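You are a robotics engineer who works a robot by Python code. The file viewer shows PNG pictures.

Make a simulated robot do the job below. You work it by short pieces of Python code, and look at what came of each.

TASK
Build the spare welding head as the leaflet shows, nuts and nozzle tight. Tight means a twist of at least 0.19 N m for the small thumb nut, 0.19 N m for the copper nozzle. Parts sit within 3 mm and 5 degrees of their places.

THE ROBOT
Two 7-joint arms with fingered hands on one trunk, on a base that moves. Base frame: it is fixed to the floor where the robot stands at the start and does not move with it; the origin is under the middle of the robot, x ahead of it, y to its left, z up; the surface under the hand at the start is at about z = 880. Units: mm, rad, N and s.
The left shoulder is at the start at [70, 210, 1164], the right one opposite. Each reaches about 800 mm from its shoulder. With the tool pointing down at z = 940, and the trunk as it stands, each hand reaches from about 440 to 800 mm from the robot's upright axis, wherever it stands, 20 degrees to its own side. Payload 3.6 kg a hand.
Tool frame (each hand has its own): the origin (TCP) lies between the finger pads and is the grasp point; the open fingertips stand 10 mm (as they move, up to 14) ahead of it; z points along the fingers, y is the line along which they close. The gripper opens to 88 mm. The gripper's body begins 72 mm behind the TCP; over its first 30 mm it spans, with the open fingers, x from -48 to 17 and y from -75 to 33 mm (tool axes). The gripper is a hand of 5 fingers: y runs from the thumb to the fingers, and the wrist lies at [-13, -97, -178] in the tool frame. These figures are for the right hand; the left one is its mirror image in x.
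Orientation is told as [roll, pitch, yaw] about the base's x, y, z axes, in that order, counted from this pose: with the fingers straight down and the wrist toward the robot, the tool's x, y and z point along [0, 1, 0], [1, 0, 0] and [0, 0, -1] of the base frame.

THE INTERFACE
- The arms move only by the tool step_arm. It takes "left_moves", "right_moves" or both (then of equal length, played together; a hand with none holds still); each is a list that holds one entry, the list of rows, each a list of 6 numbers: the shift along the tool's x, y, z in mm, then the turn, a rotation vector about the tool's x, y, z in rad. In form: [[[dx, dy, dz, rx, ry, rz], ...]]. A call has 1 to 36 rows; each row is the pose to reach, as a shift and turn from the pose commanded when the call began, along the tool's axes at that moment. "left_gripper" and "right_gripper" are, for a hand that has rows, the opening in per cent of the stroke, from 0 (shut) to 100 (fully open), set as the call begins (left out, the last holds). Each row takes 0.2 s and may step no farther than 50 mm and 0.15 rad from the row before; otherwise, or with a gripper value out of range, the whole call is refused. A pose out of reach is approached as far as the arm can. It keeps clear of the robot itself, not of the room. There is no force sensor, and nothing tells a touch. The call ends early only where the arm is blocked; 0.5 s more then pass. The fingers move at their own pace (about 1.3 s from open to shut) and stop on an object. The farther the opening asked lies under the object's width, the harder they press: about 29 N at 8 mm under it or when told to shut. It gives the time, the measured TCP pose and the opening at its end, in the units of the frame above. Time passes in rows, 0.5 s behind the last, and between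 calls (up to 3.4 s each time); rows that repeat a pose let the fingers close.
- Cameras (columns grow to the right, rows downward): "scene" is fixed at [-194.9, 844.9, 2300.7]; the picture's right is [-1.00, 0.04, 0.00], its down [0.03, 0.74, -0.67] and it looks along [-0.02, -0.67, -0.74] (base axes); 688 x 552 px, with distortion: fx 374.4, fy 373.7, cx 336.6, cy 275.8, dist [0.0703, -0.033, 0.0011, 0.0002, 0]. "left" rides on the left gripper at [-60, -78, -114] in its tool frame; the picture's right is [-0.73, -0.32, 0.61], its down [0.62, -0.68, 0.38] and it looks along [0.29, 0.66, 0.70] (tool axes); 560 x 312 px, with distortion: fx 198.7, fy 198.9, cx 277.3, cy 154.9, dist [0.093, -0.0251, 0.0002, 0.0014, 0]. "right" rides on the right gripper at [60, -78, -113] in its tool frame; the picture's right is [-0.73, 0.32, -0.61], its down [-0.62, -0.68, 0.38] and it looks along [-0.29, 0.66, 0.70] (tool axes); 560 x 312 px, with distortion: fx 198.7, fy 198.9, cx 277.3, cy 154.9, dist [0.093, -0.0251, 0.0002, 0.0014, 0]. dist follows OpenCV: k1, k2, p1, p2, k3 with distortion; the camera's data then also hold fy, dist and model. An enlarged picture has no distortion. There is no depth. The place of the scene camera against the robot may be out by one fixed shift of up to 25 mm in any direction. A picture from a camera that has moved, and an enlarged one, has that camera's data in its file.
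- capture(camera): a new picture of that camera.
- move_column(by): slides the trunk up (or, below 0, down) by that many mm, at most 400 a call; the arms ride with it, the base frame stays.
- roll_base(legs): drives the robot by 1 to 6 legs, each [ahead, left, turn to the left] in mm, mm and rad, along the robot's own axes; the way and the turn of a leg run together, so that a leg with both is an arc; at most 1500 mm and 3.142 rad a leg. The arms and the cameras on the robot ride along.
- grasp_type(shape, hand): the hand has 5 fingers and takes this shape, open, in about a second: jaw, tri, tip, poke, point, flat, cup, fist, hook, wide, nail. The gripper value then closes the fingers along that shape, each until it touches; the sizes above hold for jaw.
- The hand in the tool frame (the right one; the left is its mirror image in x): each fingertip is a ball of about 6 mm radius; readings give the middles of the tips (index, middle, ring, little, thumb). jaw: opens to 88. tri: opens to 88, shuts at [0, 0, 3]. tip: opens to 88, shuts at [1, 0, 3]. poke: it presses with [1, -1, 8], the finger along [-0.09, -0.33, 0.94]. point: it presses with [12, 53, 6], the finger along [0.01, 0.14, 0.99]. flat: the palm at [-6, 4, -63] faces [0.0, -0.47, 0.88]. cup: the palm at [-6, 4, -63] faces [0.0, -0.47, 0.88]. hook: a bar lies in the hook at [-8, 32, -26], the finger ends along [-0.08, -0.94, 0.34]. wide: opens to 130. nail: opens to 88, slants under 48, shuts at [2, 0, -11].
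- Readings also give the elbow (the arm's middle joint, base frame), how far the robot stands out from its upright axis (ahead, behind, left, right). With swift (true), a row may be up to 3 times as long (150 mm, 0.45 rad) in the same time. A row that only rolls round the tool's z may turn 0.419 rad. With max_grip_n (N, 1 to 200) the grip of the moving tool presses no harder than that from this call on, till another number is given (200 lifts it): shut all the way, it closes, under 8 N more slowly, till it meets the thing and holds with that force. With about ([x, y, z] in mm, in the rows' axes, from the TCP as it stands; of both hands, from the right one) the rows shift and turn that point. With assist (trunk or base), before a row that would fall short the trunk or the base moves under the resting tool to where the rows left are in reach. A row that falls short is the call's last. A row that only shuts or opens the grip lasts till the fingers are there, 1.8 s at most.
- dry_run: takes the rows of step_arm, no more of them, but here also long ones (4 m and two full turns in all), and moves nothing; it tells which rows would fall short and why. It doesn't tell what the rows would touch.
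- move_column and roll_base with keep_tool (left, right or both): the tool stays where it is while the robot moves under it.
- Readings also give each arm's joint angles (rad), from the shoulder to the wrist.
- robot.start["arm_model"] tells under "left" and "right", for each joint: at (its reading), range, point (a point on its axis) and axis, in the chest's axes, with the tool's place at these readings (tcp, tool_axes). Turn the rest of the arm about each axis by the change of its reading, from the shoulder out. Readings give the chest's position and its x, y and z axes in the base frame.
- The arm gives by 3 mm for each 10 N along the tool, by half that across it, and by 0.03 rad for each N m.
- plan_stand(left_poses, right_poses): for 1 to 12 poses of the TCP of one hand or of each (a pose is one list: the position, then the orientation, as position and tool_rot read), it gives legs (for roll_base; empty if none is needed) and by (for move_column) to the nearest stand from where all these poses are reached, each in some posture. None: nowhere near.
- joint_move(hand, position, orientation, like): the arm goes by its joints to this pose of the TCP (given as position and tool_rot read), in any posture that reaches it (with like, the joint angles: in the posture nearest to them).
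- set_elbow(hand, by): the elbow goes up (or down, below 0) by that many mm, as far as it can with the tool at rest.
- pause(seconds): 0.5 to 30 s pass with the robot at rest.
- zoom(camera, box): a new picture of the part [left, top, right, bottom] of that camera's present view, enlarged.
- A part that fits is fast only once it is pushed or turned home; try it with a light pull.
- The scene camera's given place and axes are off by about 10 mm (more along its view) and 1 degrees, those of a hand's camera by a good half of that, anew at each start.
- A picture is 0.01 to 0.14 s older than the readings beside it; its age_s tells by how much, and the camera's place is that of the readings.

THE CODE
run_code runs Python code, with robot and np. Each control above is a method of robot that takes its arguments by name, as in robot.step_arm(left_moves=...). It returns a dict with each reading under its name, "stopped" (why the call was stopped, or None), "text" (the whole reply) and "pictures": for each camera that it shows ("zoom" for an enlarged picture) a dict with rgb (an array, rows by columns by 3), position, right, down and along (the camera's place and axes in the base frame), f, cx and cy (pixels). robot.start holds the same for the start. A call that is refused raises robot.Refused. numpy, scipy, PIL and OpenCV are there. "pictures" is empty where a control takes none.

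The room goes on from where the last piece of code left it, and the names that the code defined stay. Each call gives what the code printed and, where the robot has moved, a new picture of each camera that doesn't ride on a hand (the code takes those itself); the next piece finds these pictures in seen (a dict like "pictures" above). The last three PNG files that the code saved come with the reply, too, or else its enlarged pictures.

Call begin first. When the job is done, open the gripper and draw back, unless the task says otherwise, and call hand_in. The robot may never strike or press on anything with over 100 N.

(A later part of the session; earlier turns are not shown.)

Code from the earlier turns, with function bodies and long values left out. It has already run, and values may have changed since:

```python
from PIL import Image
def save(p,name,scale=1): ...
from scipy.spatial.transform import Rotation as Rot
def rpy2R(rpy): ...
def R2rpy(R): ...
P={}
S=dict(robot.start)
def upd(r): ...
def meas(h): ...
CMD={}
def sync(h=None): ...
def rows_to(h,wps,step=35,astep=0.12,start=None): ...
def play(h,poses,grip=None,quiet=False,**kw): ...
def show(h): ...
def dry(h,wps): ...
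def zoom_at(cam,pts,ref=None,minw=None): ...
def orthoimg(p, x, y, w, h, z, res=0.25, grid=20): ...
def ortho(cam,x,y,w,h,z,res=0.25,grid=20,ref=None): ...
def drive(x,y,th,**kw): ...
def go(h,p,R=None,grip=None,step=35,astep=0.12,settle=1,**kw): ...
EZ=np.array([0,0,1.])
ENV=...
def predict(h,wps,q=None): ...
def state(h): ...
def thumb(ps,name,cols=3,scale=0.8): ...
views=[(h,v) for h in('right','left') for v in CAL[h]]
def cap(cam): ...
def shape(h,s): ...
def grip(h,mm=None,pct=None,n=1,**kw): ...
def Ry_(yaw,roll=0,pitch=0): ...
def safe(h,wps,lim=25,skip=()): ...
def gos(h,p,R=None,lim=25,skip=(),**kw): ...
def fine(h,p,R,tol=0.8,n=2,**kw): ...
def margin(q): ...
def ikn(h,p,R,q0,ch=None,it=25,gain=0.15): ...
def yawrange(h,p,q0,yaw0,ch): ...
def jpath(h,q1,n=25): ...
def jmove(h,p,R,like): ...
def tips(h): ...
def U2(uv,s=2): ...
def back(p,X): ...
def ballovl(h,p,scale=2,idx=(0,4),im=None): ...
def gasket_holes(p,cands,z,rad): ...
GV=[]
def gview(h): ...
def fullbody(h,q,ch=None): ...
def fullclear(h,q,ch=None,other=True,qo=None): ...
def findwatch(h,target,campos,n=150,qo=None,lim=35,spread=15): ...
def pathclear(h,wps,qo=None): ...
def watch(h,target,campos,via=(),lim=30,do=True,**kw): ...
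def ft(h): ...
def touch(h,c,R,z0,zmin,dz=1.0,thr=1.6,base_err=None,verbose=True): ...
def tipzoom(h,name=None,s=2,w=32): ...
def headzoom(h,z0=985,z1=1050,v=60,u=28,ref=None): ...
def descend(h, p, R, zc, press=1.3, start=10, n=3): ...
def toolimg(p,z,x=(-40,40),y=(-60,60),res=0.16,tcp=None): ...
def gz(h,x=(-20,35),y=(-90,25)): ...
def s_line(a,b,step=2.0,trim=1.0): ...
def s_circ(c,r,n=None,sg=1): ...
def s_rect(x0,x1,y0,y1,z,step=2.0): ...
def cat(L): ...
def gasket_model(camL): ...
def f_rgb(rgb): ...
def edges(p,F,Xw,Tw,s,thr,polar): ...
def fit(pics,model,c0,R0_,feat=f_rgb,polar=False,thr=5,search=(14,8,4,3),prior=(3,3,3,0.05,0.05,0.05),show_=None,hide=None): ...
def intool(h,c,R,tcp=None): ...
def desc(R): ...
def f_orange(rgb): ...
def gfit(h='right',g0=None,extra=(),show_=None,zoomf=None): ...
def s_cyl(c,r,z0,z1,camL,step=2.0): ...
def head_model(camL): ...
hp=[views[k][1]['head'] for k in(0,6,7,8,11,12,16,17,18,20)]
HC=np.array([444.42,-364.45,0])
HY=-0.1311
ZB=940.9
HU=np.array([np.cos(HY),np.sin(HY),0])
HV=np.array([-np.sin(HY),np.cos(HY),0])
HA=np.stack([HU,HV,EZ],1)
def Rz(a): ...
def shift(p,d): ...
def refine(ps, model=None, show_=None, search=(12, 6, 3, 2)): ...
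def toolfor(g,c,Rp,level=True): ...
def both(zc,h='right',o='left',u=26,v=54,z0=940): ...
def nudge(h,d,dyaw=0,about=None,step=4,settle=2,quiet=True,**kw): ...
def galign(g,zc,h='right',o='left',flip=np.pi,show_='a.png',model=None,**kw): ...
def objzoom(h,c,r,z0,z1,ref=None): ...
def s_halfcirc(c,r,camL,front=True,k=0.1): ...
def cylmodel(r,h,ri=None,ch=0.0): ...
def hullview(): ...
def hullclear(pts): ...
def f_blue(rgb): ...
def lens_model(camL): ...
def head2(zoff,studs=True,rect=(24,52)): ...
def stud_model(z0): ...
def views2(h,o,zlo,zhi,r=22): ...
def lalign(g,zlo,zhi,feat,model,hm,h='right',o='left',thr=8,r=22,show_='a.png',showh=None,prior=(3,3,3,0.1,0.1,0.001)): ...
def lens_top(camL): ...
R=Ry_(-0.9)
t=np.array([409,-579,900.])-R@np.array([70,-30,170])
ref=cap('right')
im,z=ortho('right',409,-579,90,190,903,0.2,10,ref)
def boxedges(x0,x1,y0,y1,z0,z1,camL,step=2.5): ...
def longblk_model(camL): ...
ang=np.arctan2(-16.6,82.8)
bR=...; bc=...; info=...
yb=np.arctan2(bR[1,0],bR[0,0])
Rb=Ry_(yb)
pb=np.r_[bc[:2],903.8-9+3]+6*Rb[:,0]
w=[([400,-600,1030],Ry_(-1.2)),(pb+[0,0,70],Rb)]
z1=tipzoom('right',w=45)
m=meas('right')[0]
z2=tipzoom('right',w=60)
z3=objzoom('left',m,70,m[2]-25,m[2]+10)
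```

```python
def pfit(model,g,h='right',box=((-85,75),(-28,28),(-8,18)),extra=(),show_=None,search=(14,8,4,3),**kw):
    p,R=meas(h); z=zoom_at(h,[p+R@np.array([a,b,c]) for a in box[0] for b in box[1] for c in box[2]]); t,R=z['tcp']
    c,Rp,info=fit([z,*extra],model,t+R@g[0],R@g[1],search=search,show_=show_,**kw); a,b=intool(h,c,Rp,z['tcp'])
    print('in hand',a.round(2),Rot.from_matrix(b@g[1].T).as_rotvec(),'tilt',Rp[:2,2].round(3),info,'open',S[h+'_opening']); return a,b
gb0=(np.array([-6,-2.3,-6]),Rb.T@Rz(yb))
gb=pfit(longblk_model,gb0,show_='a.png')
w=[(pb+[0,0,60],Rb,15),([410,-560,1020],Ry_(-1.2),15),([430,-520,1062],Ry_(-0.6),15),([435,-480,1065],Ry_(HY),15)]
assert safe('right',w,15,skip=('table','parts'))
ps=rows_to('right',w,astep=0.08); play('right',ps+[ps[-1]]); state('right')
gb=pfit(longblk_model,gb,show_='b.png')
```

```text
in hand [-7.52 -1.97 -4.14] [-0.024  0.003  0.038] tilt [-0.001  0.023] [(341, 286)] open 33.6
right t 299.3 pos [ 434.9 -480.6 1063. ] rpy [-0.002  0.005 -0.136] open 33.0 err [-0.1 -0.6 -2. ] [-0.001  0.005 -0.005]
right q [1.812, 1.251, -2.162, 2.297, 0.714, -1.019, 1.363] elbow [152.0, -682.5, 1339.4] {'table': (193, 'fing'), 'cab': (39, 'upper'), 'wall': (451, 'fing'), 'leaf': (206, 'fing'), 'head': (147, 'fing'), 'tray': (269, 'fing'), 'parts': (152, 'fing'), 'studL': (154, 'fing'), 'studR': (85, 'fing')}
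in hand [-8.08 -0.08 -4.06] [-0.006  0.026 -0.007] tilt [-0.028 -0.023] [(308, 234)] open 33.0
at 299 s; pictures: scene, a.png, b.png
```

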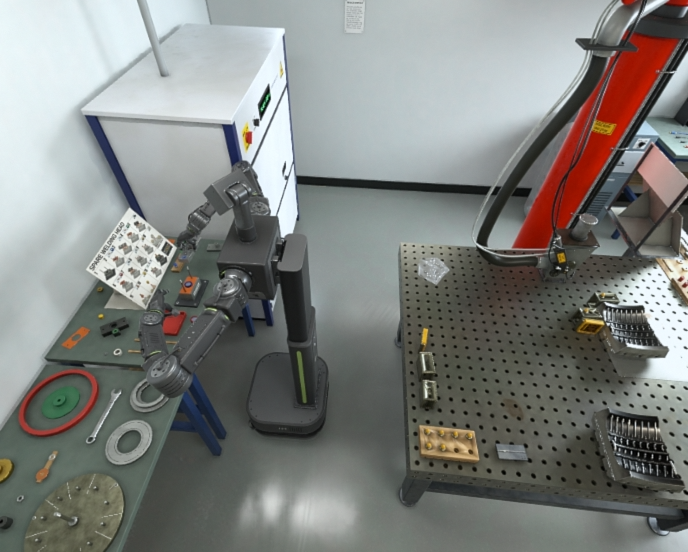

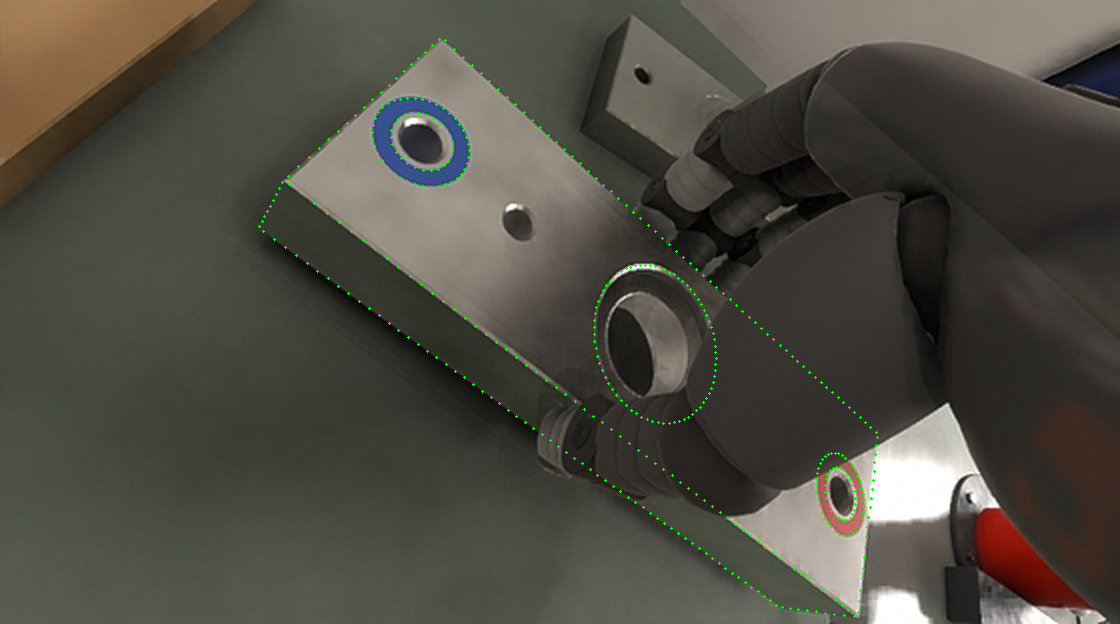

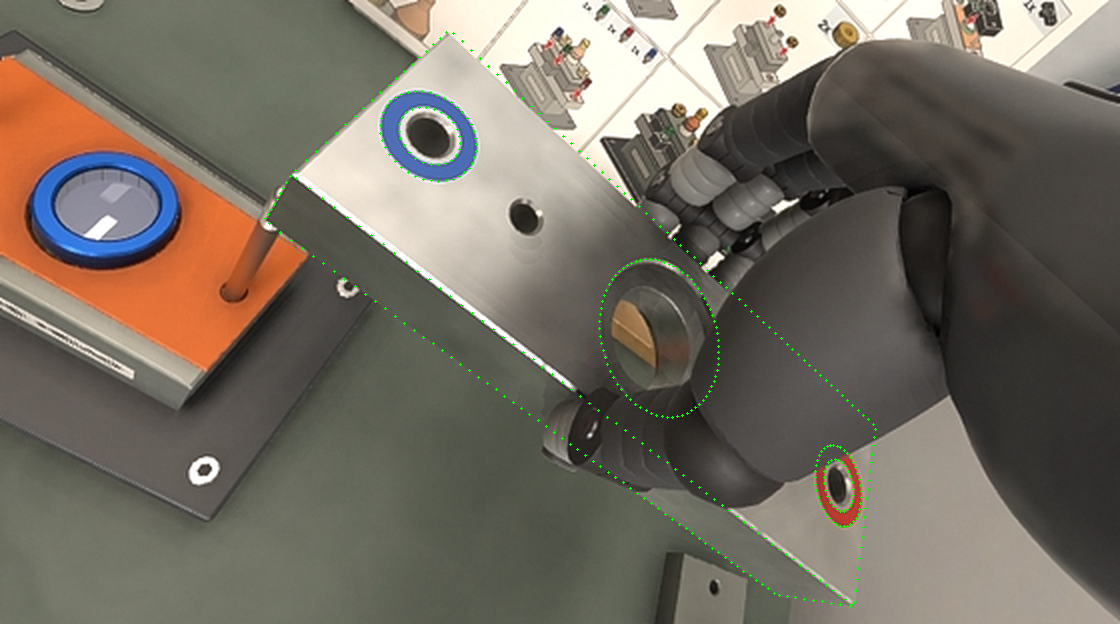

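```python
def palign(g,model,zt,th,hm,h='right',o='left',v=80,u=26,show_='a.png',showh=False,Rt_=None,search=(14,8,4,3),feat=f_rgb,thr=5,prior=(3,3,3,.04,.04,.04)):
    rh,ro=cap(h),cap(o)
    bx=lambda hh,ref,uu,v0,v1,z0,z1:zoom_at(hh,[HC+HU*a+HV*b+EZ*c for a in(-uu,uu) for b in(v0,v1) for c in(z0,z1)],ref)
    a=bx(h,rh,u,-v,v,zt-th,zt); A=bx(h,rh,45,-60,80,890,1000); b=bx(o,ro,u,-v,v,zt-th-15,zt); B=bx(o,ro,30,-52,52,930,1010)
    dh=refine([A],hm,show_='b.png' if showh else None); do=refine([B],hm,show_='c.png' if showh else None); tt,Rt=a['tcp']
    c,Rp,info=fit([shift(a,dh),shift(b,do)],model,tt+dh+Rt@g[0],Rt@g[1],feat,False,thr,search=search,prior=prior,show_=show_)
    Rt_=HA if Rt_ is None else Rt_; rv=Rot.from_matrix(Rt_@Rp.T).as_rotvec(); bot=c-Rp[:,2]*th; Rq=Rp@Rt_.T@HA
    print('bottom',(bot-HC).round(2),'need rot',rv.round(4),info,'holes',[(HA.T@(bot+Rq@np.array([0,y,0])-HC)-[0,y,0]).round(2) for y in(42,-42)],'open',S[h+'_opening'])
    return bot,rv,intool(h,c-dh,Rp,(tt,Rt))
def correct(h,bot,rv,target,gain=1.0,step=4,rgain=1.0):
    p,R=CMD[h]; Q=Rot.from_rotvec(rv*rgain).as_matrix(); d=np.array(target,float)-bot; d[:2]*=gain
    return go(h,bot+Q@(p-bot)+d,Q@R,step=step,settle=2,quiet=True)
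def plate_model(z0):
    sm=stud_model(z0)
    def m(camL):
        return cat([sm(camL),s_rect(-55,55,-85,85,-51.2,3.0)])
    return m
t,R=toolfor(gb,HC+[0,0,1034+24],HA,level=False); print(t,R2rpy(R))
go('right',t+[0,0,8],R,step=15,quiet=True); fine('right',t,R,step=5,n=1)
bot,rv,gb=palign(gb,longblk_model,1058,24,plate_model(5),showh=True)
```

```text
[ 445.172 -356.526 1053.714] [-0.028  0.03  -0.101]
right at [ 446.2 -355.9 1055.1] off [1.  0.6 1.4] [-0.002 -0.003 -0.004] open 33.3
  cam shift [ 2.18 -1.19  0.66] [(301, 184)]
  cam shift [ 0.6   0.72 -2.54] [(204, 162)]
bottom [   2.18    0.14 1034.36] need rot [ 0.018 -0.002 -0.008] [(337, 244), (243, 81)] holes [array([   1.81,    0.41, 1033.62]), array([   2.47,    0.43, 1035.11])] open 33.3
at 303 s; pictures: scene, b.png, c.png, a.png
```

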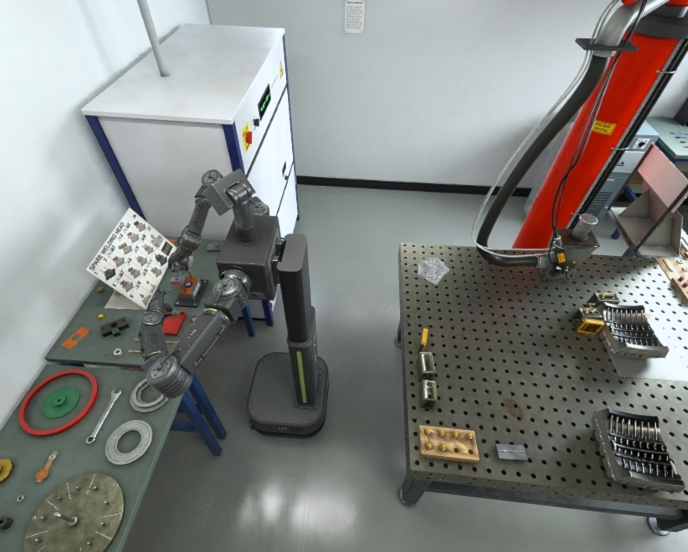

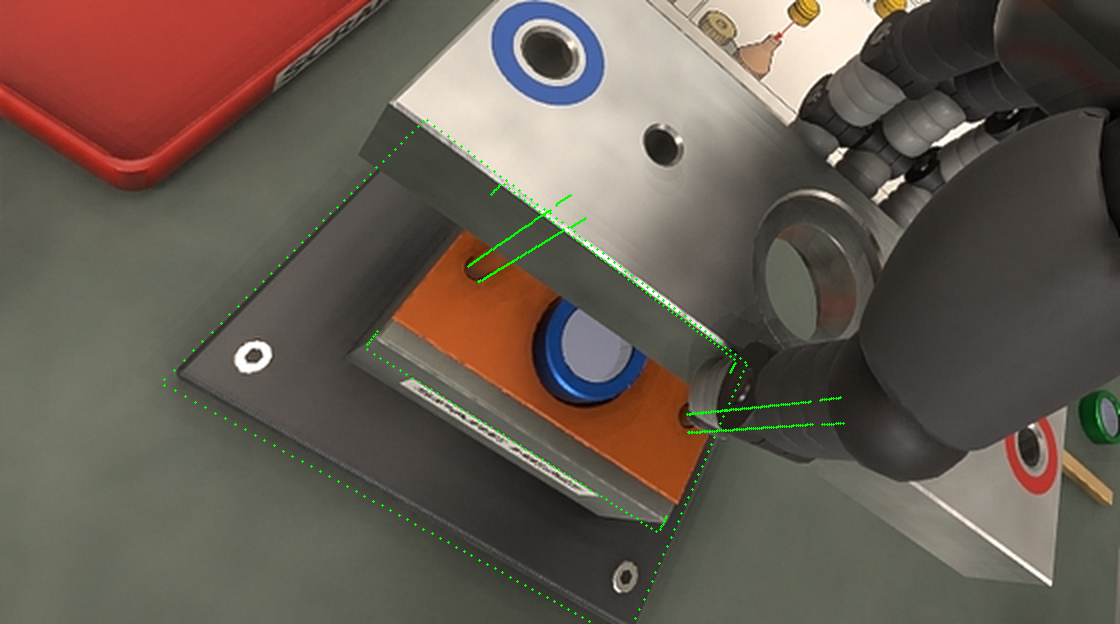

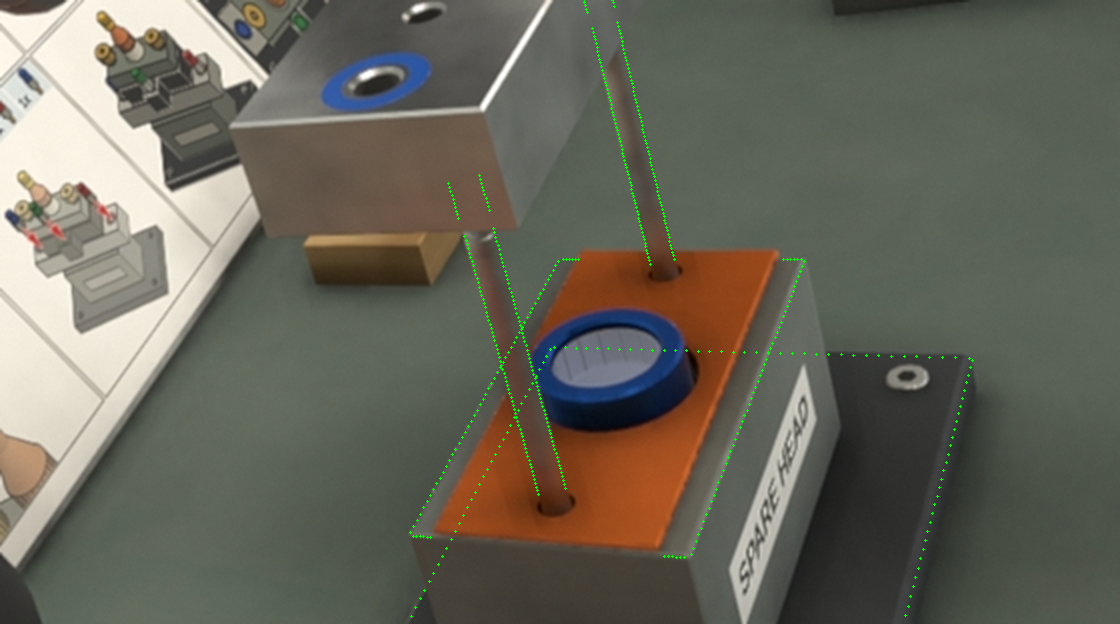

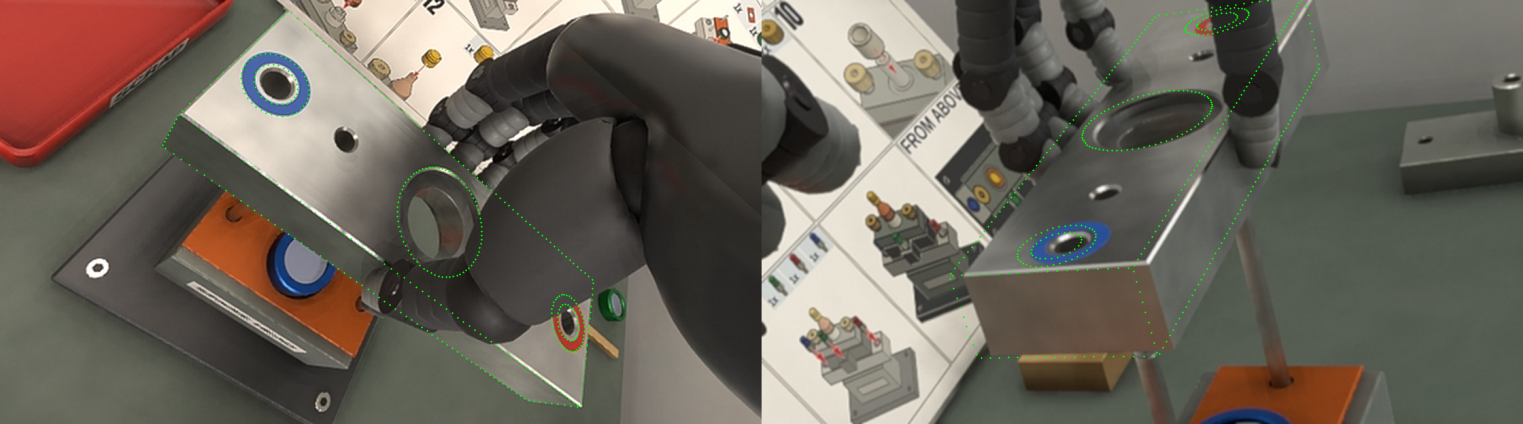

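```python
def screws_model(camL): return cat([s_circ([x,y,0],4.7,24) for x in(-42,42) for y in(-72,72)])
# measure each screw from the calibrated views
SCR=[]
for x in(-42,42):
    for y in(-72,72):
        c,R,info=fit(hp,lambda cl:s_circ([0,0,0],4.7,24),HC+HU*x+HV*y+[0,0,892],HA,search=(7,4,3,2),prior=(3,3,3,1e-4,1e-4,1e-4),thr=8); L=HA.T@(c-HC); SCR.append(L); print(L,info)
ims=[orthoimg(views[k][1]['head'],444,-364,200,140,890,0.27,10) for k in(8,18)]
Image.fromarray(np.hstack(ims)).save('a.png')
```

```text
[-42.214 -72.049 892.433] [(24, 24), (24, 24), (24, 24), (24, 24), (24, 24), (24, 24), (24, 24), (0, 1), (24, 24), (24, 24)]
[-42.147  72.033 892.564] [(24, 24), (24, 24), (24, 24), (24, 20), (0, 1), (24, 24), (0, 1), (0, 1), (24, 24), (24, 24)]
[ 41.913 -71.944 892.496] [(24, 24), (24, 24), (24, 24), (24, 24), (24, 24), (5, 1), (13, 10), (12, 5), (24, 24), (0, 1)]
[ 41.951  72.029 892.961] [(6, 2), (4, 0), (14, 13), (24, 23), (14, 11), (24, 24), (24, 24), (24, 24), (24, 24), (24, 24)]
at 303 s; pictures: a.png
```

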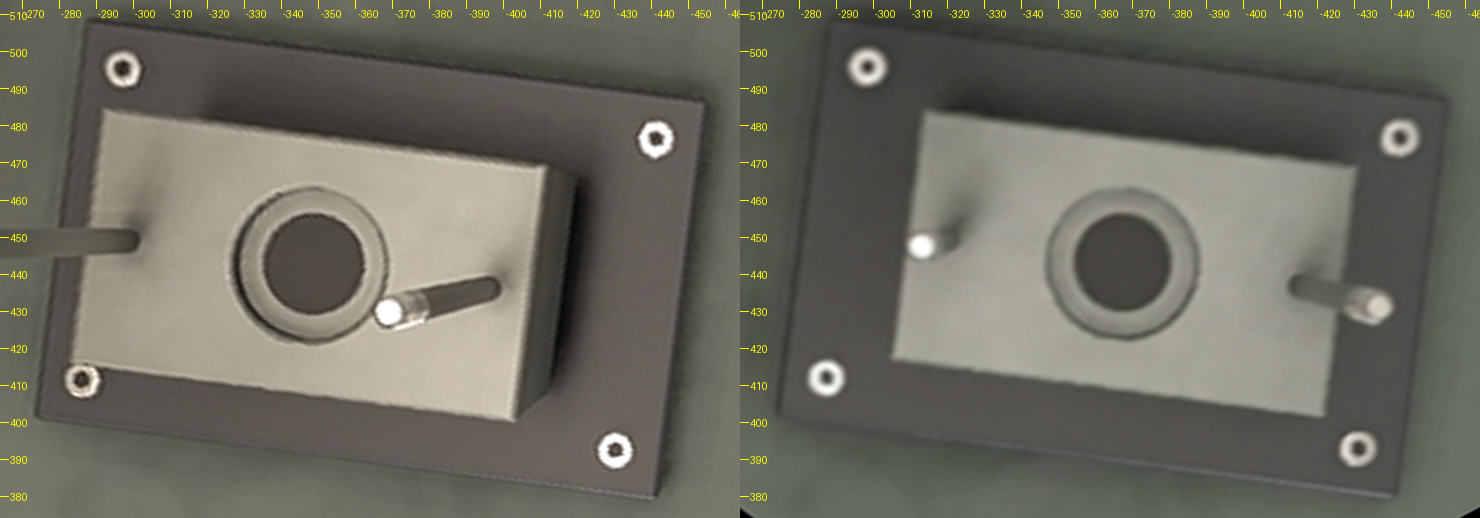

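```python
OCC=[(HC,HA,np.array([-29.,-51,891]),np.array([29.,51,940]))]
def hand_spheres(h):
    p,R=meas(h); sx=1 if h=='right' else -1; F=np.array(S[h+'_fingertips']); L=[]
    def seg(a,b,r0,r1,k=6):
        for t in np.linspace(0,1,k): L.append((p+R@(np.array(a)+(np.array(b)-np.array(a))*t),r0+(r1-r0)*t))
    nl=S[h+'_shape']=='nail'
    t=F[4]; j=t+([0,-19,-5] if nl else [sx*1,-6,-16]); seg(t,j,7,8.5); seg(j,[sx*6,min(j[1],-33),-45],8.5,11); seg([sx*6,min(j[1],-33),-45],[sx*6,-27,-75],13,17)
    for i,(mx,my) in enumerate([(8,26),(-7,26),(-21,22),(-36,14)]):
        t=F[i]; mx*=sx
        if t[2]<-25: j=np.array([mx,my-3,-27+(-3*i)]); seg(t,[t[0],t[1]+2,j[2]],7,8,3); seg([t[0],t[1]+2,j[2]],j,8,8,4)
        else: d=t+([0,14,-2] if nl else [0,8,-9]); j=np.array([mx,t[1]+(24 if nl else 18),-30]); seg(t,d,7,8,3); seg(d,j,8,9,4)
        seg(j,[mx,my,-66],9,9)
    seg([sx*-2,12,-76],[sx*-2,-35,-98],20,24,4); seg([sx*-28,8,-76],[sx*-26,-35,-98],20,24,4); seg([sx*-13,-45,-110],[sx*-13,-97,-178],36,48,4)
    return np.array([l[0] for l in L]),np.array([l[1] for l in L])
def mkhide(boxes,hands=('left','right')):
    sp=[hand_spheres(h) for h in hands]
    def hide(p,X):
        D=p['position']-X; Ln=np.linalg.norm(D,axis=1); D=D/Ln[:,None]; out=np.zeros(len(X),bool)
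        for O,A,lo,hi in boxes:
            o=(X-O)@A; d=D@A; d=np.where(np.abs(d)<1e-9,1e-9,d); t1=(lo-o)/d; t2=(hi-o)/d
            tn=np.minimum(t1,t2).max(1); tf=np.maximum(t1,t2).min(1); out|=(tf>np.maximum(tn,1.0))&(tn<Ln)
        for C,r in sp:
            V=C[None]-X[:,None]; t=np.clip((V*D[:,None]).sum(2),0,Ln[:,None]-25); out|=(np.linalg.norm(V-t[...,None]*D[:,None],axis=2)<r).any(1)
        return out
    return hide
def full_head(z0):
    def m(camL):
        L=[s_circ([x,y,-48.4],4.7,30) for x in(-42,42) for y in(-72,72)]+[s_line([-30,-52,0],[-30,52,0]),s_line([30,-52,0],[30,52,0])]
        c=[(-30,-52),(30,-52),(30,52),(-30,52)]; nn=[(0,-1),(1,0),(0,1),(-1,0)]; vis=[(camL[:2]-np.array(c[i]))@np.array(nn[i])>3 for i in range(4)]
        for i in range(4):
            if vis[i] or vis[i-1]: L.append(s_line([*c[i],-50],[*c[i],0],2))
        for y in(42,-42):
            if z0<68: L.append(s_cyl((0,y),2.8,z0,70,camL,1.5))
            L.append(s_cyl((0,y),3,max(72,z0),82,camL,1.0))
        return cat(L)
    return m
def refine(ps,model=None,show_=None,search=(10,6,3,2),hide=None):
    c,R,info=fit(ps,model or head_model,HC+[0,0,ZB],HA,search=search,prior=(1.2,1.2,1.2,1e-4,1e-4,1e-4),show_=show_,hide=hide)
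    d=HC+[0,0,ZB]-c; print('  cam shift',d.round(2),info); return d
def palign(g,model,th,dims,z0,h='right',o='left',show_='a.png',showh=False,Rt_=None,search=(14,8,4,3),feat=f_rgb,thr=5,prior=(3,3,3,.04,.04,.04),top=0):
    rh,ro=cap(h),cap(o); tt,Rt=rh['tcp']; c0=tt+Rt@g[0]; Rp0=Rt@g[1]; zt=c0[2]; u,v=dims
    bx=lambda hh,ref,uu,v0,v1,z0,z1:zoom_at(hh,[HC+HU*a+HV*b+EZ*c for a in(-uu,uu) for b in(v0,v1) for c in(z0,z1)],ref)
    a=bx(h,rh,u+2,-v,v,zt-th,zt+top); A=bx(h,rh,48,-78,78,890,970); b=bx(o,ro,u+2,-v,v,zt-th-10,zt+top); B=bx(o,ro,45,-75,75,892,1000)
    hd=mkhide(OCC+[(c0,Rp0,np.array([-u-3,-v-3,-th-3]),np.array([u+3,v+3,3+top]))])
    dh=refine([A],full_head(z0),show_='b.png' if showh else None,hide=hd); do=refine([B,b],full_head(z0),show_='c.png' if showh else None,hide=hd)
    c,Rp,info=fit([shift(a,dh),shift(b,do)],model,c0+dh,Rp0,feat,False,thr,search=search,prior=prior,show_=show_,hide=mkhide(OCC))
    Rt_=HA if Rt_ is None else Rt_; rv=Rot.from_matrix(Rt_@Rp.T).as_rotvec(); bot=c-Rp[:,2]*th; Rq=Rp@Rt_.T@HA
    print('bottom',(bot-HC).round(2),'need rot',rv.round(4),info,'holes',[(HA.T@(bot+Rq@np.array([0,y,0])-HC)-[0,y,0]).round(2) for y in(42,-42)],'open',S[h+'_opening'])
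    return bot,rv,intool(h,c-dh,Rp,(tt,Rt))
bot,rv,gb=palign(gb,longblk_model,24,(24,79),5,showh=True)
```

```text
cam shift [-0.81 -0.74 -0.47] [(152, 129)]
  cam shift [ 0.52  0.83 -2.74] [(286, 250), (24, 15)]
bottom [  -1.49    0.93 1034.18] need rot [ 0.004 -0.011 -0.014] [(280, 246), (265, 155)] holes [array([  -2.2 ,    0.72, 1033.97]), array([  -0.99,    0.73, 1034.39])] open 33.3
at 303 s; pictures: b.png, c.png, a.png
```

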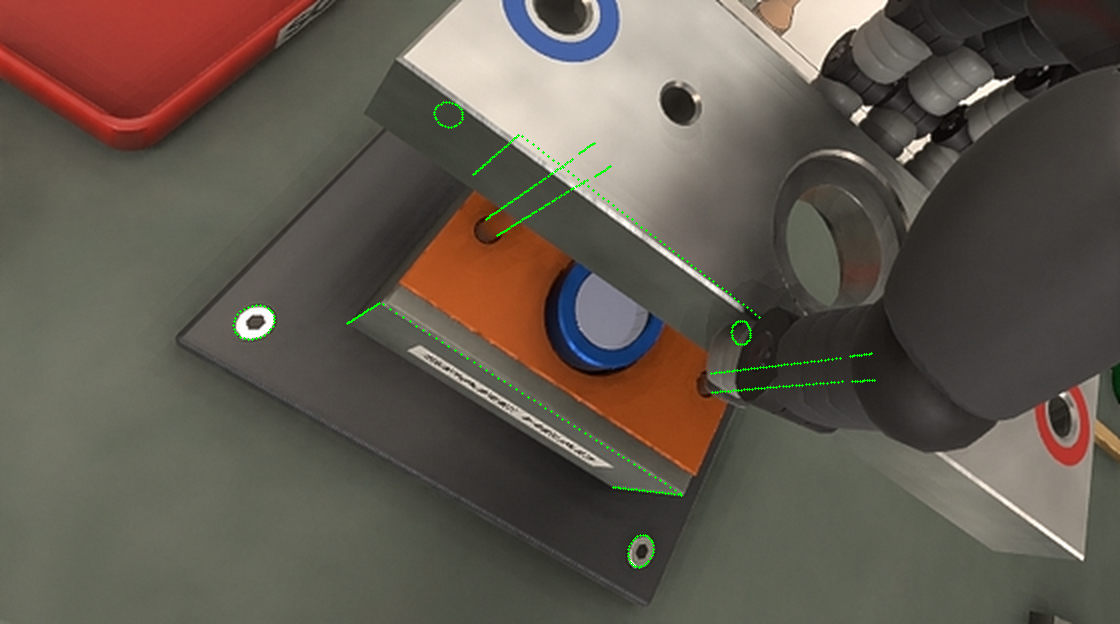

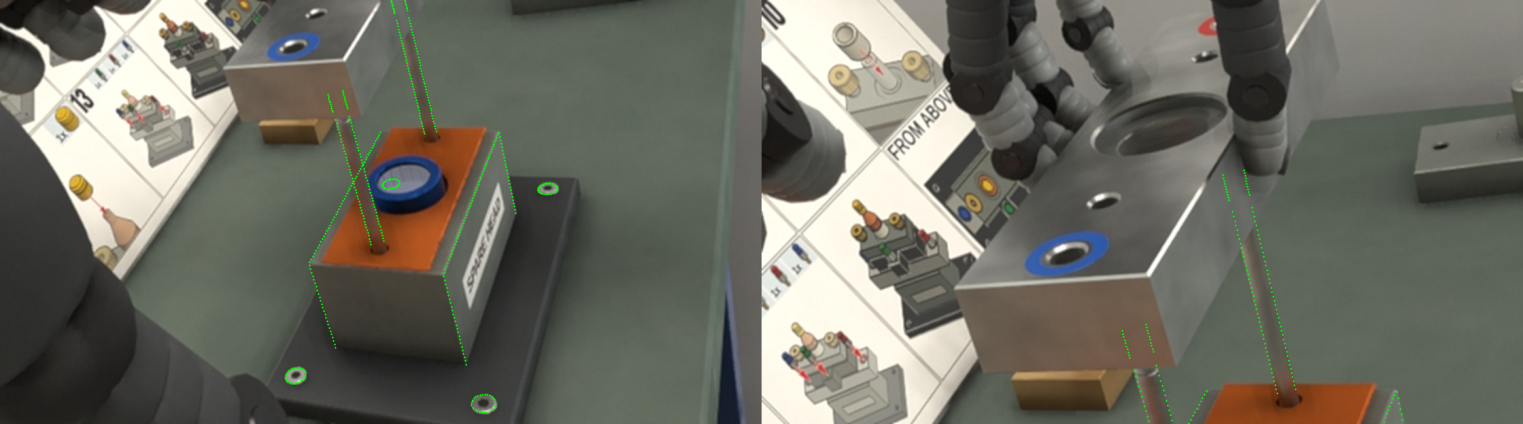

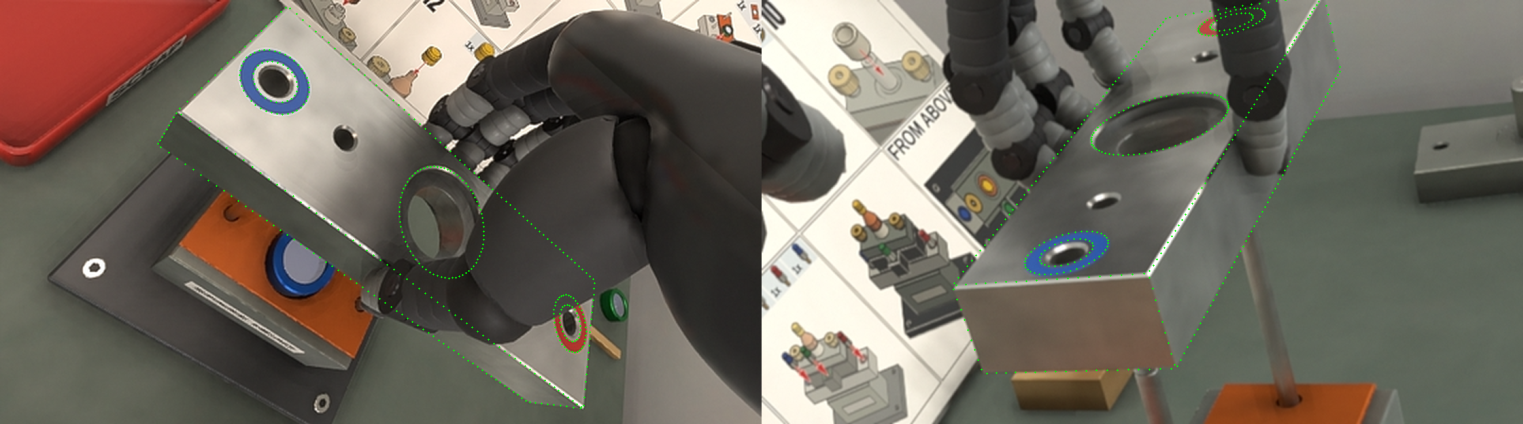

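```python
correct('right',bot,rv,HC+[0,0,1028.5])
for i in range(3):
    bot,rv,gb=palign(gb,longblk_model,24,(24,79),5)
    if np.linalg.norm((bot-HC)[:2])+abs(rv[2])*42<0.8: break
    correct('right',bot,rv,HC+[0,0,1028],gain=0.7,rgain=0.7)
```

```text
cam shift [ 0.04 -1.13  0.17] [(161, 135)]
  cam shift [ 0.51  0.76 -2.74] [(274, 237), (31, 18)]
bottom [   0.45    1.02 1027.6 ] need rot [ 0.004 -0.002 -0.006] [(286, 243), (270, 168)] holes [array([   0.05,    1.07, 1027.42]), array([   0.57,    1.08, 1027.77])] open 33.3
  cam shift [-0.44  0.3  -1.08] [(155, 133)]
  cam shift [ 0.45  0.76 -2.94] [(273, 236), (41, 26)]
bottom [  -0.11    0.26 1027.82] need rot [-0.004  0.001  0.   ] [(270, 236), (268, 170)] holes [array([  -0.14,    0.24, 1027.98]), array([  -0.14,    0.24, 1027.67])] open 33.3
at 305 s; pictures: scene, a.png
```

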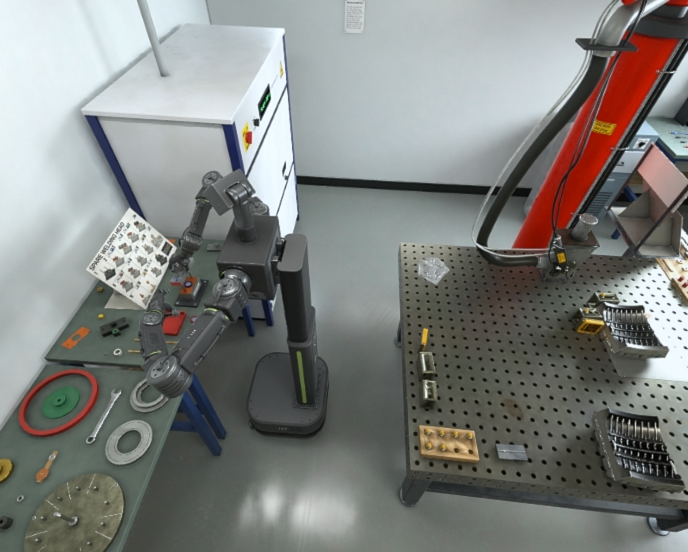

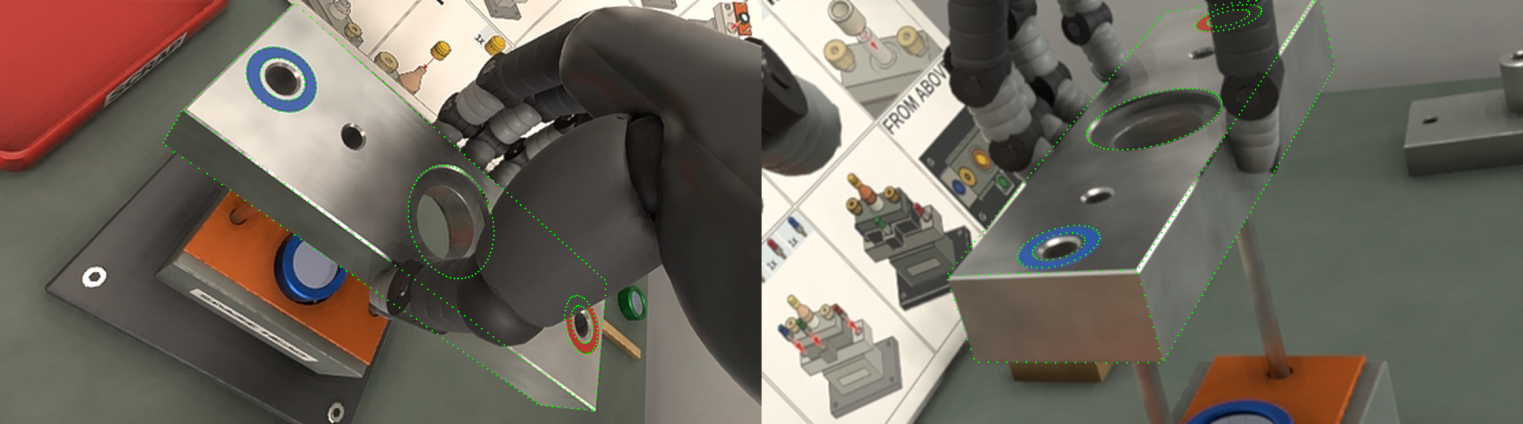

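```python
def lower(h,g,model,th,dims,z0,zs,step=2.0,bot=None,**kw):
    for zt in zs:
        nudge(h,[0,0,zt-bot[2]],step=step); show(h)
        bot,rv,g=palign(g,model,th,dims,z0,h=h,o='left' if h=='right' else 'right',**kw)
        if bot[2]-zt>2.0 or np.abs(rv[:2]).max()>0.04: print('not following'); break
    return bot,rv,g
bot,rv,gb=lower('right',gb,longblk_model,24,(24,79),5,[1019,1000,975,956],bot=bot)
```

```text
right t 306.6 pos [ 445.7 -355.4 1040.3] rpy [-0.021  0.013 -0.118] open 32.5 err [-0.5  2.9  0.6] [-0.001 -0.005  0.001]
  cam shift [-0.82 -0.3  -1.35] [(151, 128)]
  cam shift [ 0.44  0.79 -2.9 ] [(267, 227), (44, 25)]
bottom [  -0.36   -0.02 1020.07] need rot [-0.002 -0.003  0.004] [(273, 245), (265, 158)] holes [array([  -0.17,   -0.06, 1020.15]), array([  -0.54,   -0.06, 1020.  ])] open 32.5
right t 309.3 pos [ 447.8 -357.7 1017.8] rpy [-0.017  0.013 -0.117] open 32.9 err [ 1.6  0.6 -1.8] [ 0.003 -0.005  0.002]
  cam shift [-0.78 -1.52  0.1 ] [(157, 127)]
  cam shift [ 0.61  0.61 -3.17] [(223, 176), (109, 73)]
bottom [ -0.04   0.23 999.17] need rot [-0.015 -0.003  0.   ] [(274, 229), (298, 192)] holes [array([ -0.05,   0.22, 999.79]), array([ -0.09,   0.23, 998.56])] open 32.9
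right t 312.4 pos [ 446.5 -356.8  995.3] rpy [-0.018  0.014 -0.116] open 32.9 err [ 0.3  1.5 -0.1] [ 0.002 -0.004  0.003]
  cam shift [-0.93 -2.5  -0.11] [(186, 146)]
  cam shift [-0.15  1.75 -3.11] [(216, 168), (138, 92)]
bottom [ -0.78  -0.35 974.43] need rot [-0.003 -0.021  0.003] [(263, 131), (326, 235)] holes [array([ -0.61,  -0.45, 974.42]), array([ -0.85,  -0.45, 974.44])] open 32.9
right t 314.9 pos [ 447.2 -356.6  978.3] rpy [-0.018  0.014 -0.116] open 32.9 err [1.  1.7 1.3] [ 0.002 -0.004  0.003]
  cam shift [-0.04 -0.69  0.37] [(202, 156)]
  cam shift [-0.18  1.63 -3.06] [(234, 191), (166, 123)]
bottom [ -0.28  -0.12 956.71] need rot [-0.01  -0.011  0.009] [(270, 170), (304, 215)] holes [array([  0.12,  -0.16, 957.06]), array([ -0.65,  -0.15, 956.36])] open 32.9
at 315 s; pictures: scene, a.png
```

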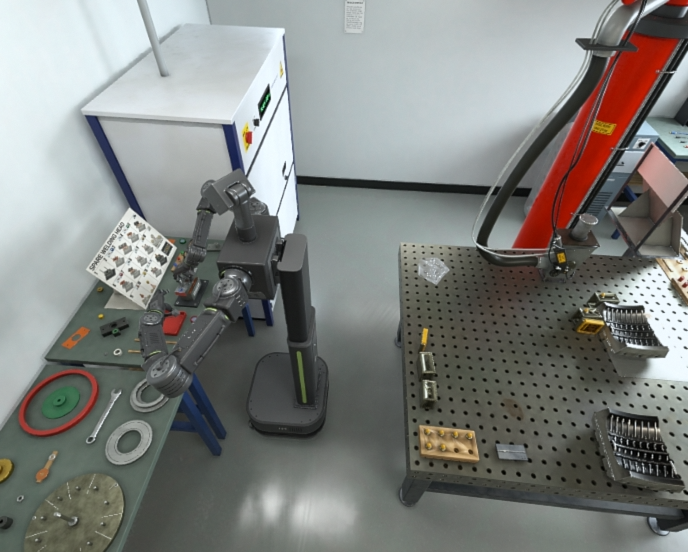

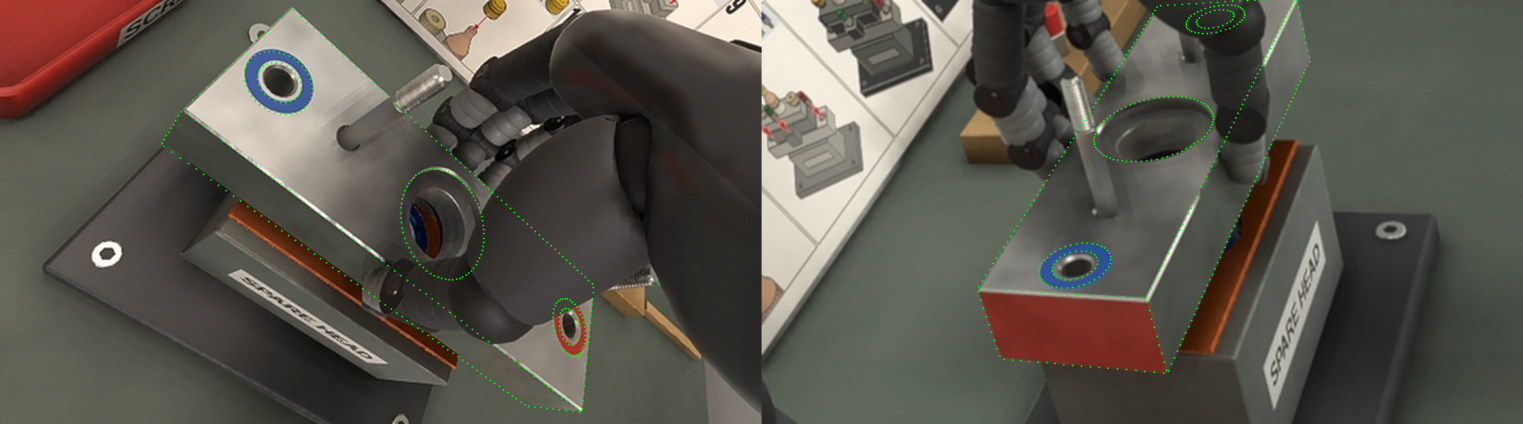

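```python
bot,rv,gb=lower('right',gb,longblk_model,24,(24,79),26,[948,941],bot=bot,step=1.5)
```

```text
right t 316.6 pos [ 447.5 -356.5  968. ] rpy [-0.018  0.014 -0.116] open 32.9 err [ 1.3  1.8 -0.3] [ 0.002 -0.004  0.003]
  cam shift [-0.54 -0.58 -0.72] [(213, 169)]
  cam shift [-0.23  1.71 -3.06] [(244, 196), (188, 137)]
bottom [ -0.85  -0.08 946.81] need rot [-0.004 -0.021  0.006] [(275, 162), (292, 215)] holes [array([ -0.57,  -0.19, 946.87]), array([ -1.09,  -0.19, 946.75])] open 32.9
right t 318.5 pos [ 449.1 -353.5  965.8] rpy [-0.024  0.003 -0.105] open 22.0 err [2.9 4.8 3.3] [-0.005 -0.014  0.014]
  cam shift [-0.58 -0.92 -0.16] [(212, 179)]
  cam shift [-0.83  0.56 -1.3 ] [(245, 192), (193, 127)]
bottom [ -0.63  -0.14 942.22] need rot [-0.    -0.003  0.013] [(297, 233), (293, 167)] holes [array([ -0.09,  -0.22, 942.21]), array([ -1.14,  -0.22, 942.24])] open 22.0
at 318 s; pictures: scene, a.png
```

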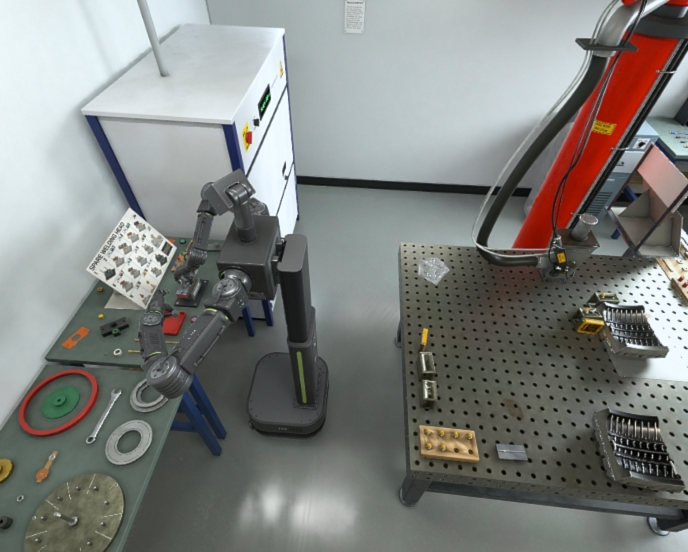

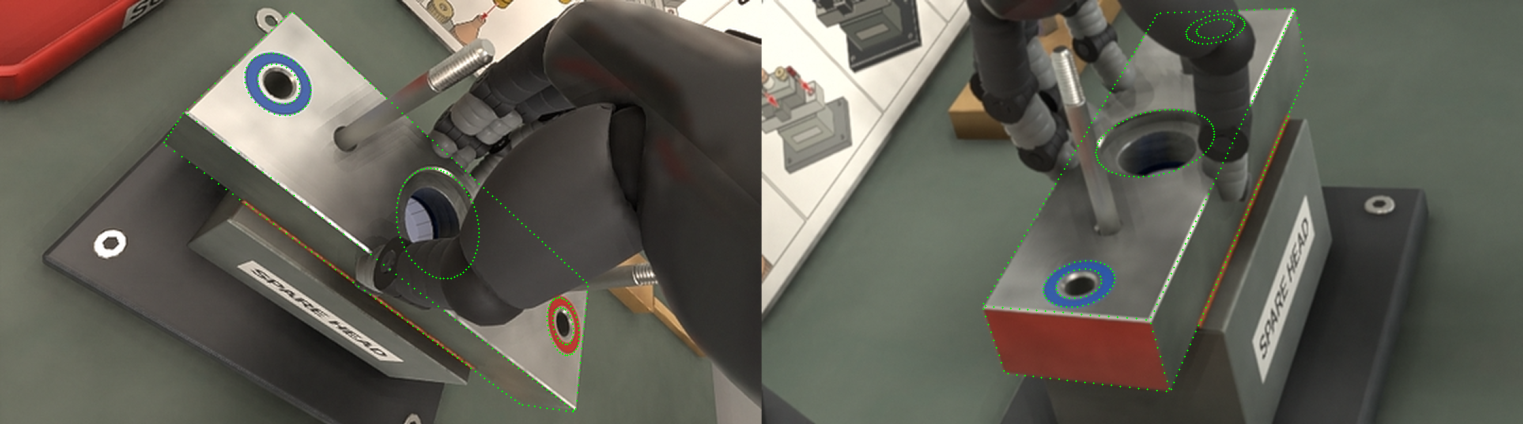

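```python
grip('right',62,n=4); sync('right')
nudge('right',[0,2,100],step=15); show('right')
gos('right',[440,-470,1075],Ry_(-0.2),quiet=True)
ENV['blk1']=(HC,HA,[-24,-79,942],[24,79,967]); OCC.append((HC,HA,np.array([-23.,-78,943]),np.array([23.,78,965.5])))
a=zoom_at('right',[HC+HU*x+HV*y+EZ*z for x in(-48,48) for y in(-80,80) for z in(890,970)]); b=zoom_at('left',[HC+HU*x+HV*y+EZ*z for x in(-48,48) for y in(-80,80) for z in(890,990)])
hd=mkhide(OCC); da=refine([a],full_head(28),hide=hd); db=refine([b],full_head(28),hide=hd)
c,Rp,info=fit([shift(a,da),shift(b,db)],longblk_model,HC+[0,0,966.4],HA,search=(6,3,2),show_='a.png',hide=mkhide(OCC[:1])); print(c-HC,desc(Rp),info)
state('right')
```

```text
right opening 61.7 [[4.7, 37.7, 3.3], [-9.2, 37.5, 2.1], [-0.6, -37.8, 1.9]]
right t 322.2 pos [ 446.3 -354.8 1060.2] rpy [-0.018  0.015 -0.118] open 61.7 err [-0.5 -1.8 -2.6] [0. 0. 0.]
  cam shift [-0.35 -0.15 -1.17] [(269, 250)]
  cam shift [ 0.09 -0.63 -0.43] [(277, 212)]
[ -0.232  -0.247 966.648] yaw -0.1367 tilt [-0.01   0.002] [(362, 334), (435, 275)]
right q [1.71, 1.22, -2.011, 2.306, 0.73, -1.133, 1.419] elbow [158.7, -680.8, 1331.0] {'table': (204, 'fing'), 'cab': (40, 'upper'), 'wall': (448, 'fing'), 'leaf': (210, 'fing'), 'head': (155, 'fing'), 'tray': (271, 'fing'), 'parts': (166, 'fing'), 'studL': (152, 'fing'), 'studR': (88, 'fing'), 'blk1': (123, 'fing')}
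at 324 s; pictures: scene, a.png
```

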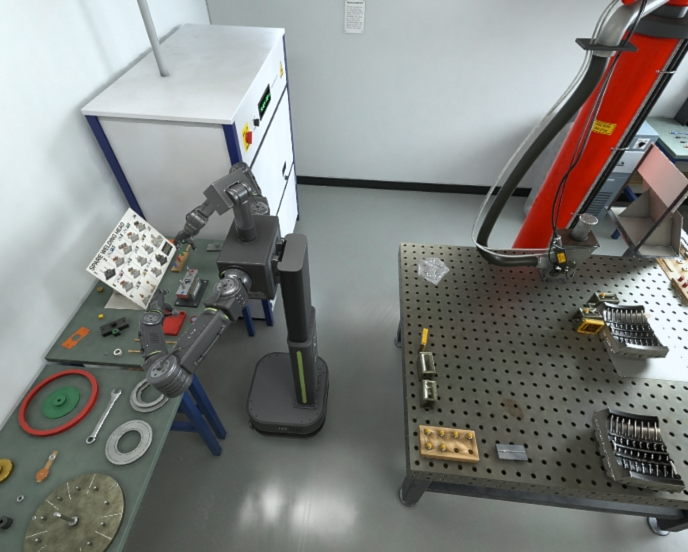

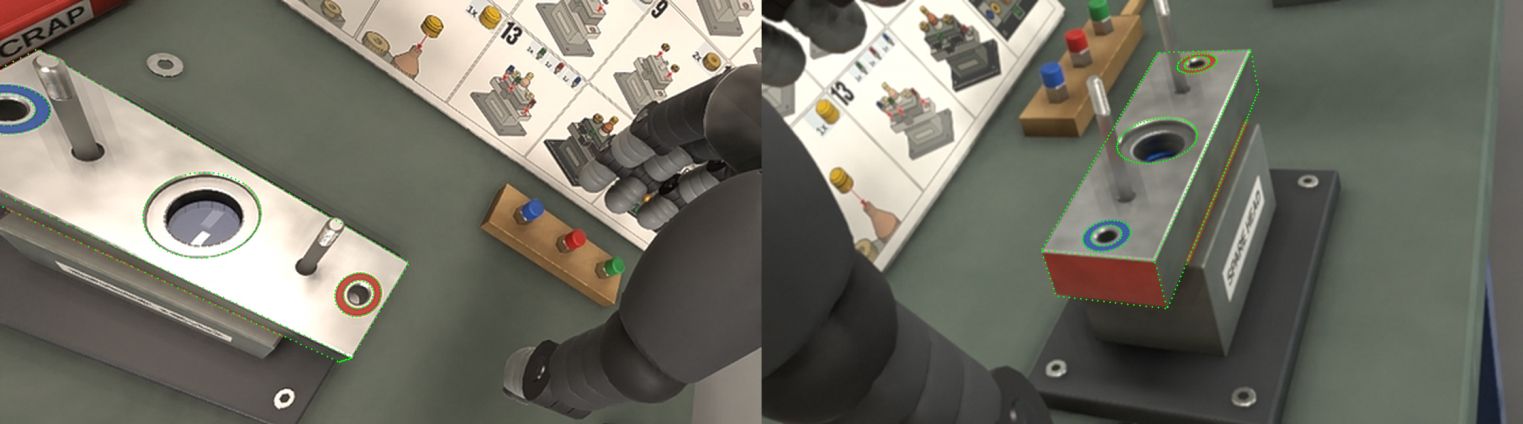

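```python
LW=(np.array([400,-110,1130.]),rpy2R([-0.5,-0.45,-1.0]))
gos('right',[430,-430,1130],Ry_(0.0),quiet=True)
drive(-100,-170,-0.12); upd(robot.pause(seconds=1)); sync()
bs=findwatch('left',[560,-330,200],[190,-150,1000],n=300,lim=40)
for b in bs[:4]: print('   ',round(b[0],2),b[1].round(),R2rpy(b[2]).round(2),b[3].round(2),{k:round(v) for k,v in b[4].items() if v<80})
print(pathclear('left',[([250,-120,1060],Ry_(-0.3))]))
```

```text
base [ -97.9   -172.3     -0.128] None
    1.67 [ 215. -225.  888.] [ 0.36  0.47 -2.56] [ 1.36  0.23 -2.24  1.97  0.79 -0.74 -0.51] {}
    1.64 [ 196. -284.  897.] [ 0.58  0.58 -2.91] [ 1.27  0.18 -2.19  1.95  0.67 -0.71 -0.92] {}
    1.64 [ 160. -269.  880.] [ 0.44  0.61 -3.12] [ 1.25  0.11 -2.23  1.97  0.73 -0.8  -1.01] {'torso': 70}
    1.63 [ 189. -240.  878.] [ 0.36  0.45 -2.48] [ 1.28  0.18 -2.22  1.97  0.69 -0.8  -0.34] {}
({'table': 162, 'cab': 587, 'wall': 635, 'leaf': 362, 'head': 213, 'tray': 172, 'parts': 385, 'studL': 205, 'studR': 271, 'blk1': 187, 'arm': 171, 'torso': 56, 'headcam': 213}, np.float64(32.1))
at 328 s; pictures: scene
```

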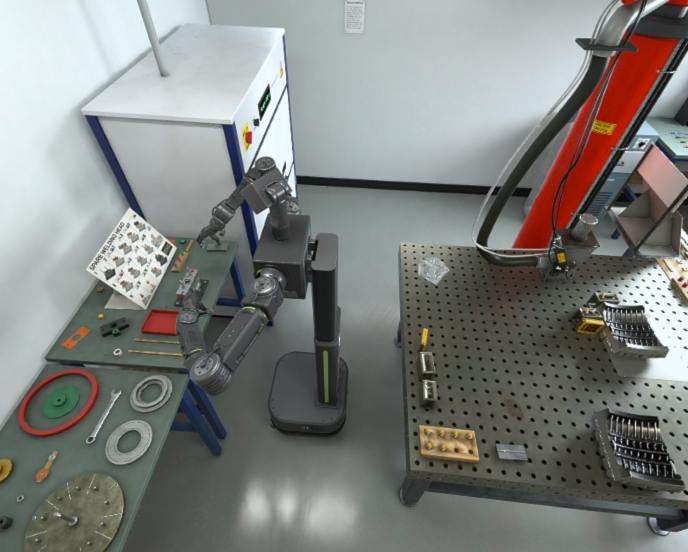

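```python
w=[([250,-130,1000],Ry_(-0.8)),([240,-130,860],Ry_(-0.7,0,-0.2))]
print(pathclear('left',w)); print(dry('left',w)[:200])
wc,me=pathclear('left',w)
if min(wc.values())>25 and me<2:
    ps=rows_to('left',w); play('left',ps+[ps[-1]]); P['u1']=cap('left'); save(P['u1'],'a.png',2)
```

```text
({'table': 46, 'cab': 611, 'wall': 637, 'leaf': 346, 'head': 195, 'tray': 124, 'parts': 352, 'studL': 204, 'studR': 267, 'blk1': 179, 'arm': 218, 'torso': 51, 'headcam': 219}, np.float64(65.7))
every row is in reach
left fingertips at the last pose, as now bent (base frame): [[273.0, -164.0, 868.0], [283.0, -154.0, 867.0], [291.0, -143.0, 870.0], [295.0, -129.0, 886.0], [201.0, -97.0, 849.0]
at 328 s; pictures: scene
```

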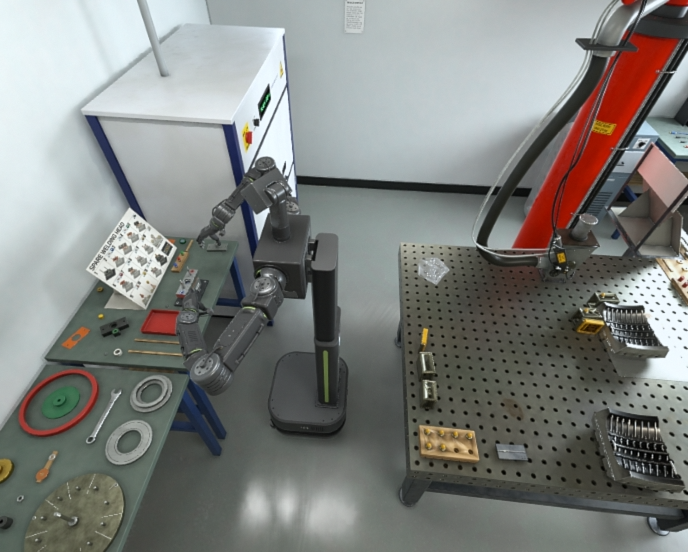

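```python
ps=rows_to('left',w); play('left',ps+[ps[-1]]); state('left'); P['u1']=cap('left'); save(P['u1'],'a.png',2)
```

```text
left t 330.7 pos [ 238.7 -128.9  861.1] rpy [ 0.    -0.196 -0.698] open 87.7 err [-1.3  1.1  1.1] [0.003 0.003 0.002]
left q [0.745, 0.841, -1.902, 2.077, -0.429, -0.885, 1.548] elbow [166.9, 218.8, 1157.3] {'table': (64, 'fing'), 'cab': (623, 'fing'), 'wall': (691, 'fing'), 'leaf': (364, 'fing'), 'head': (211, 'fing'), 'tray': (141, 'fing'), 'parts': (366, 'fing'), 'studL': (239, 'fing'), 'studR': (297, 'fing'), 'blk1': (202, 'fing')}
at 331 s; pictures: scene, a.png
```

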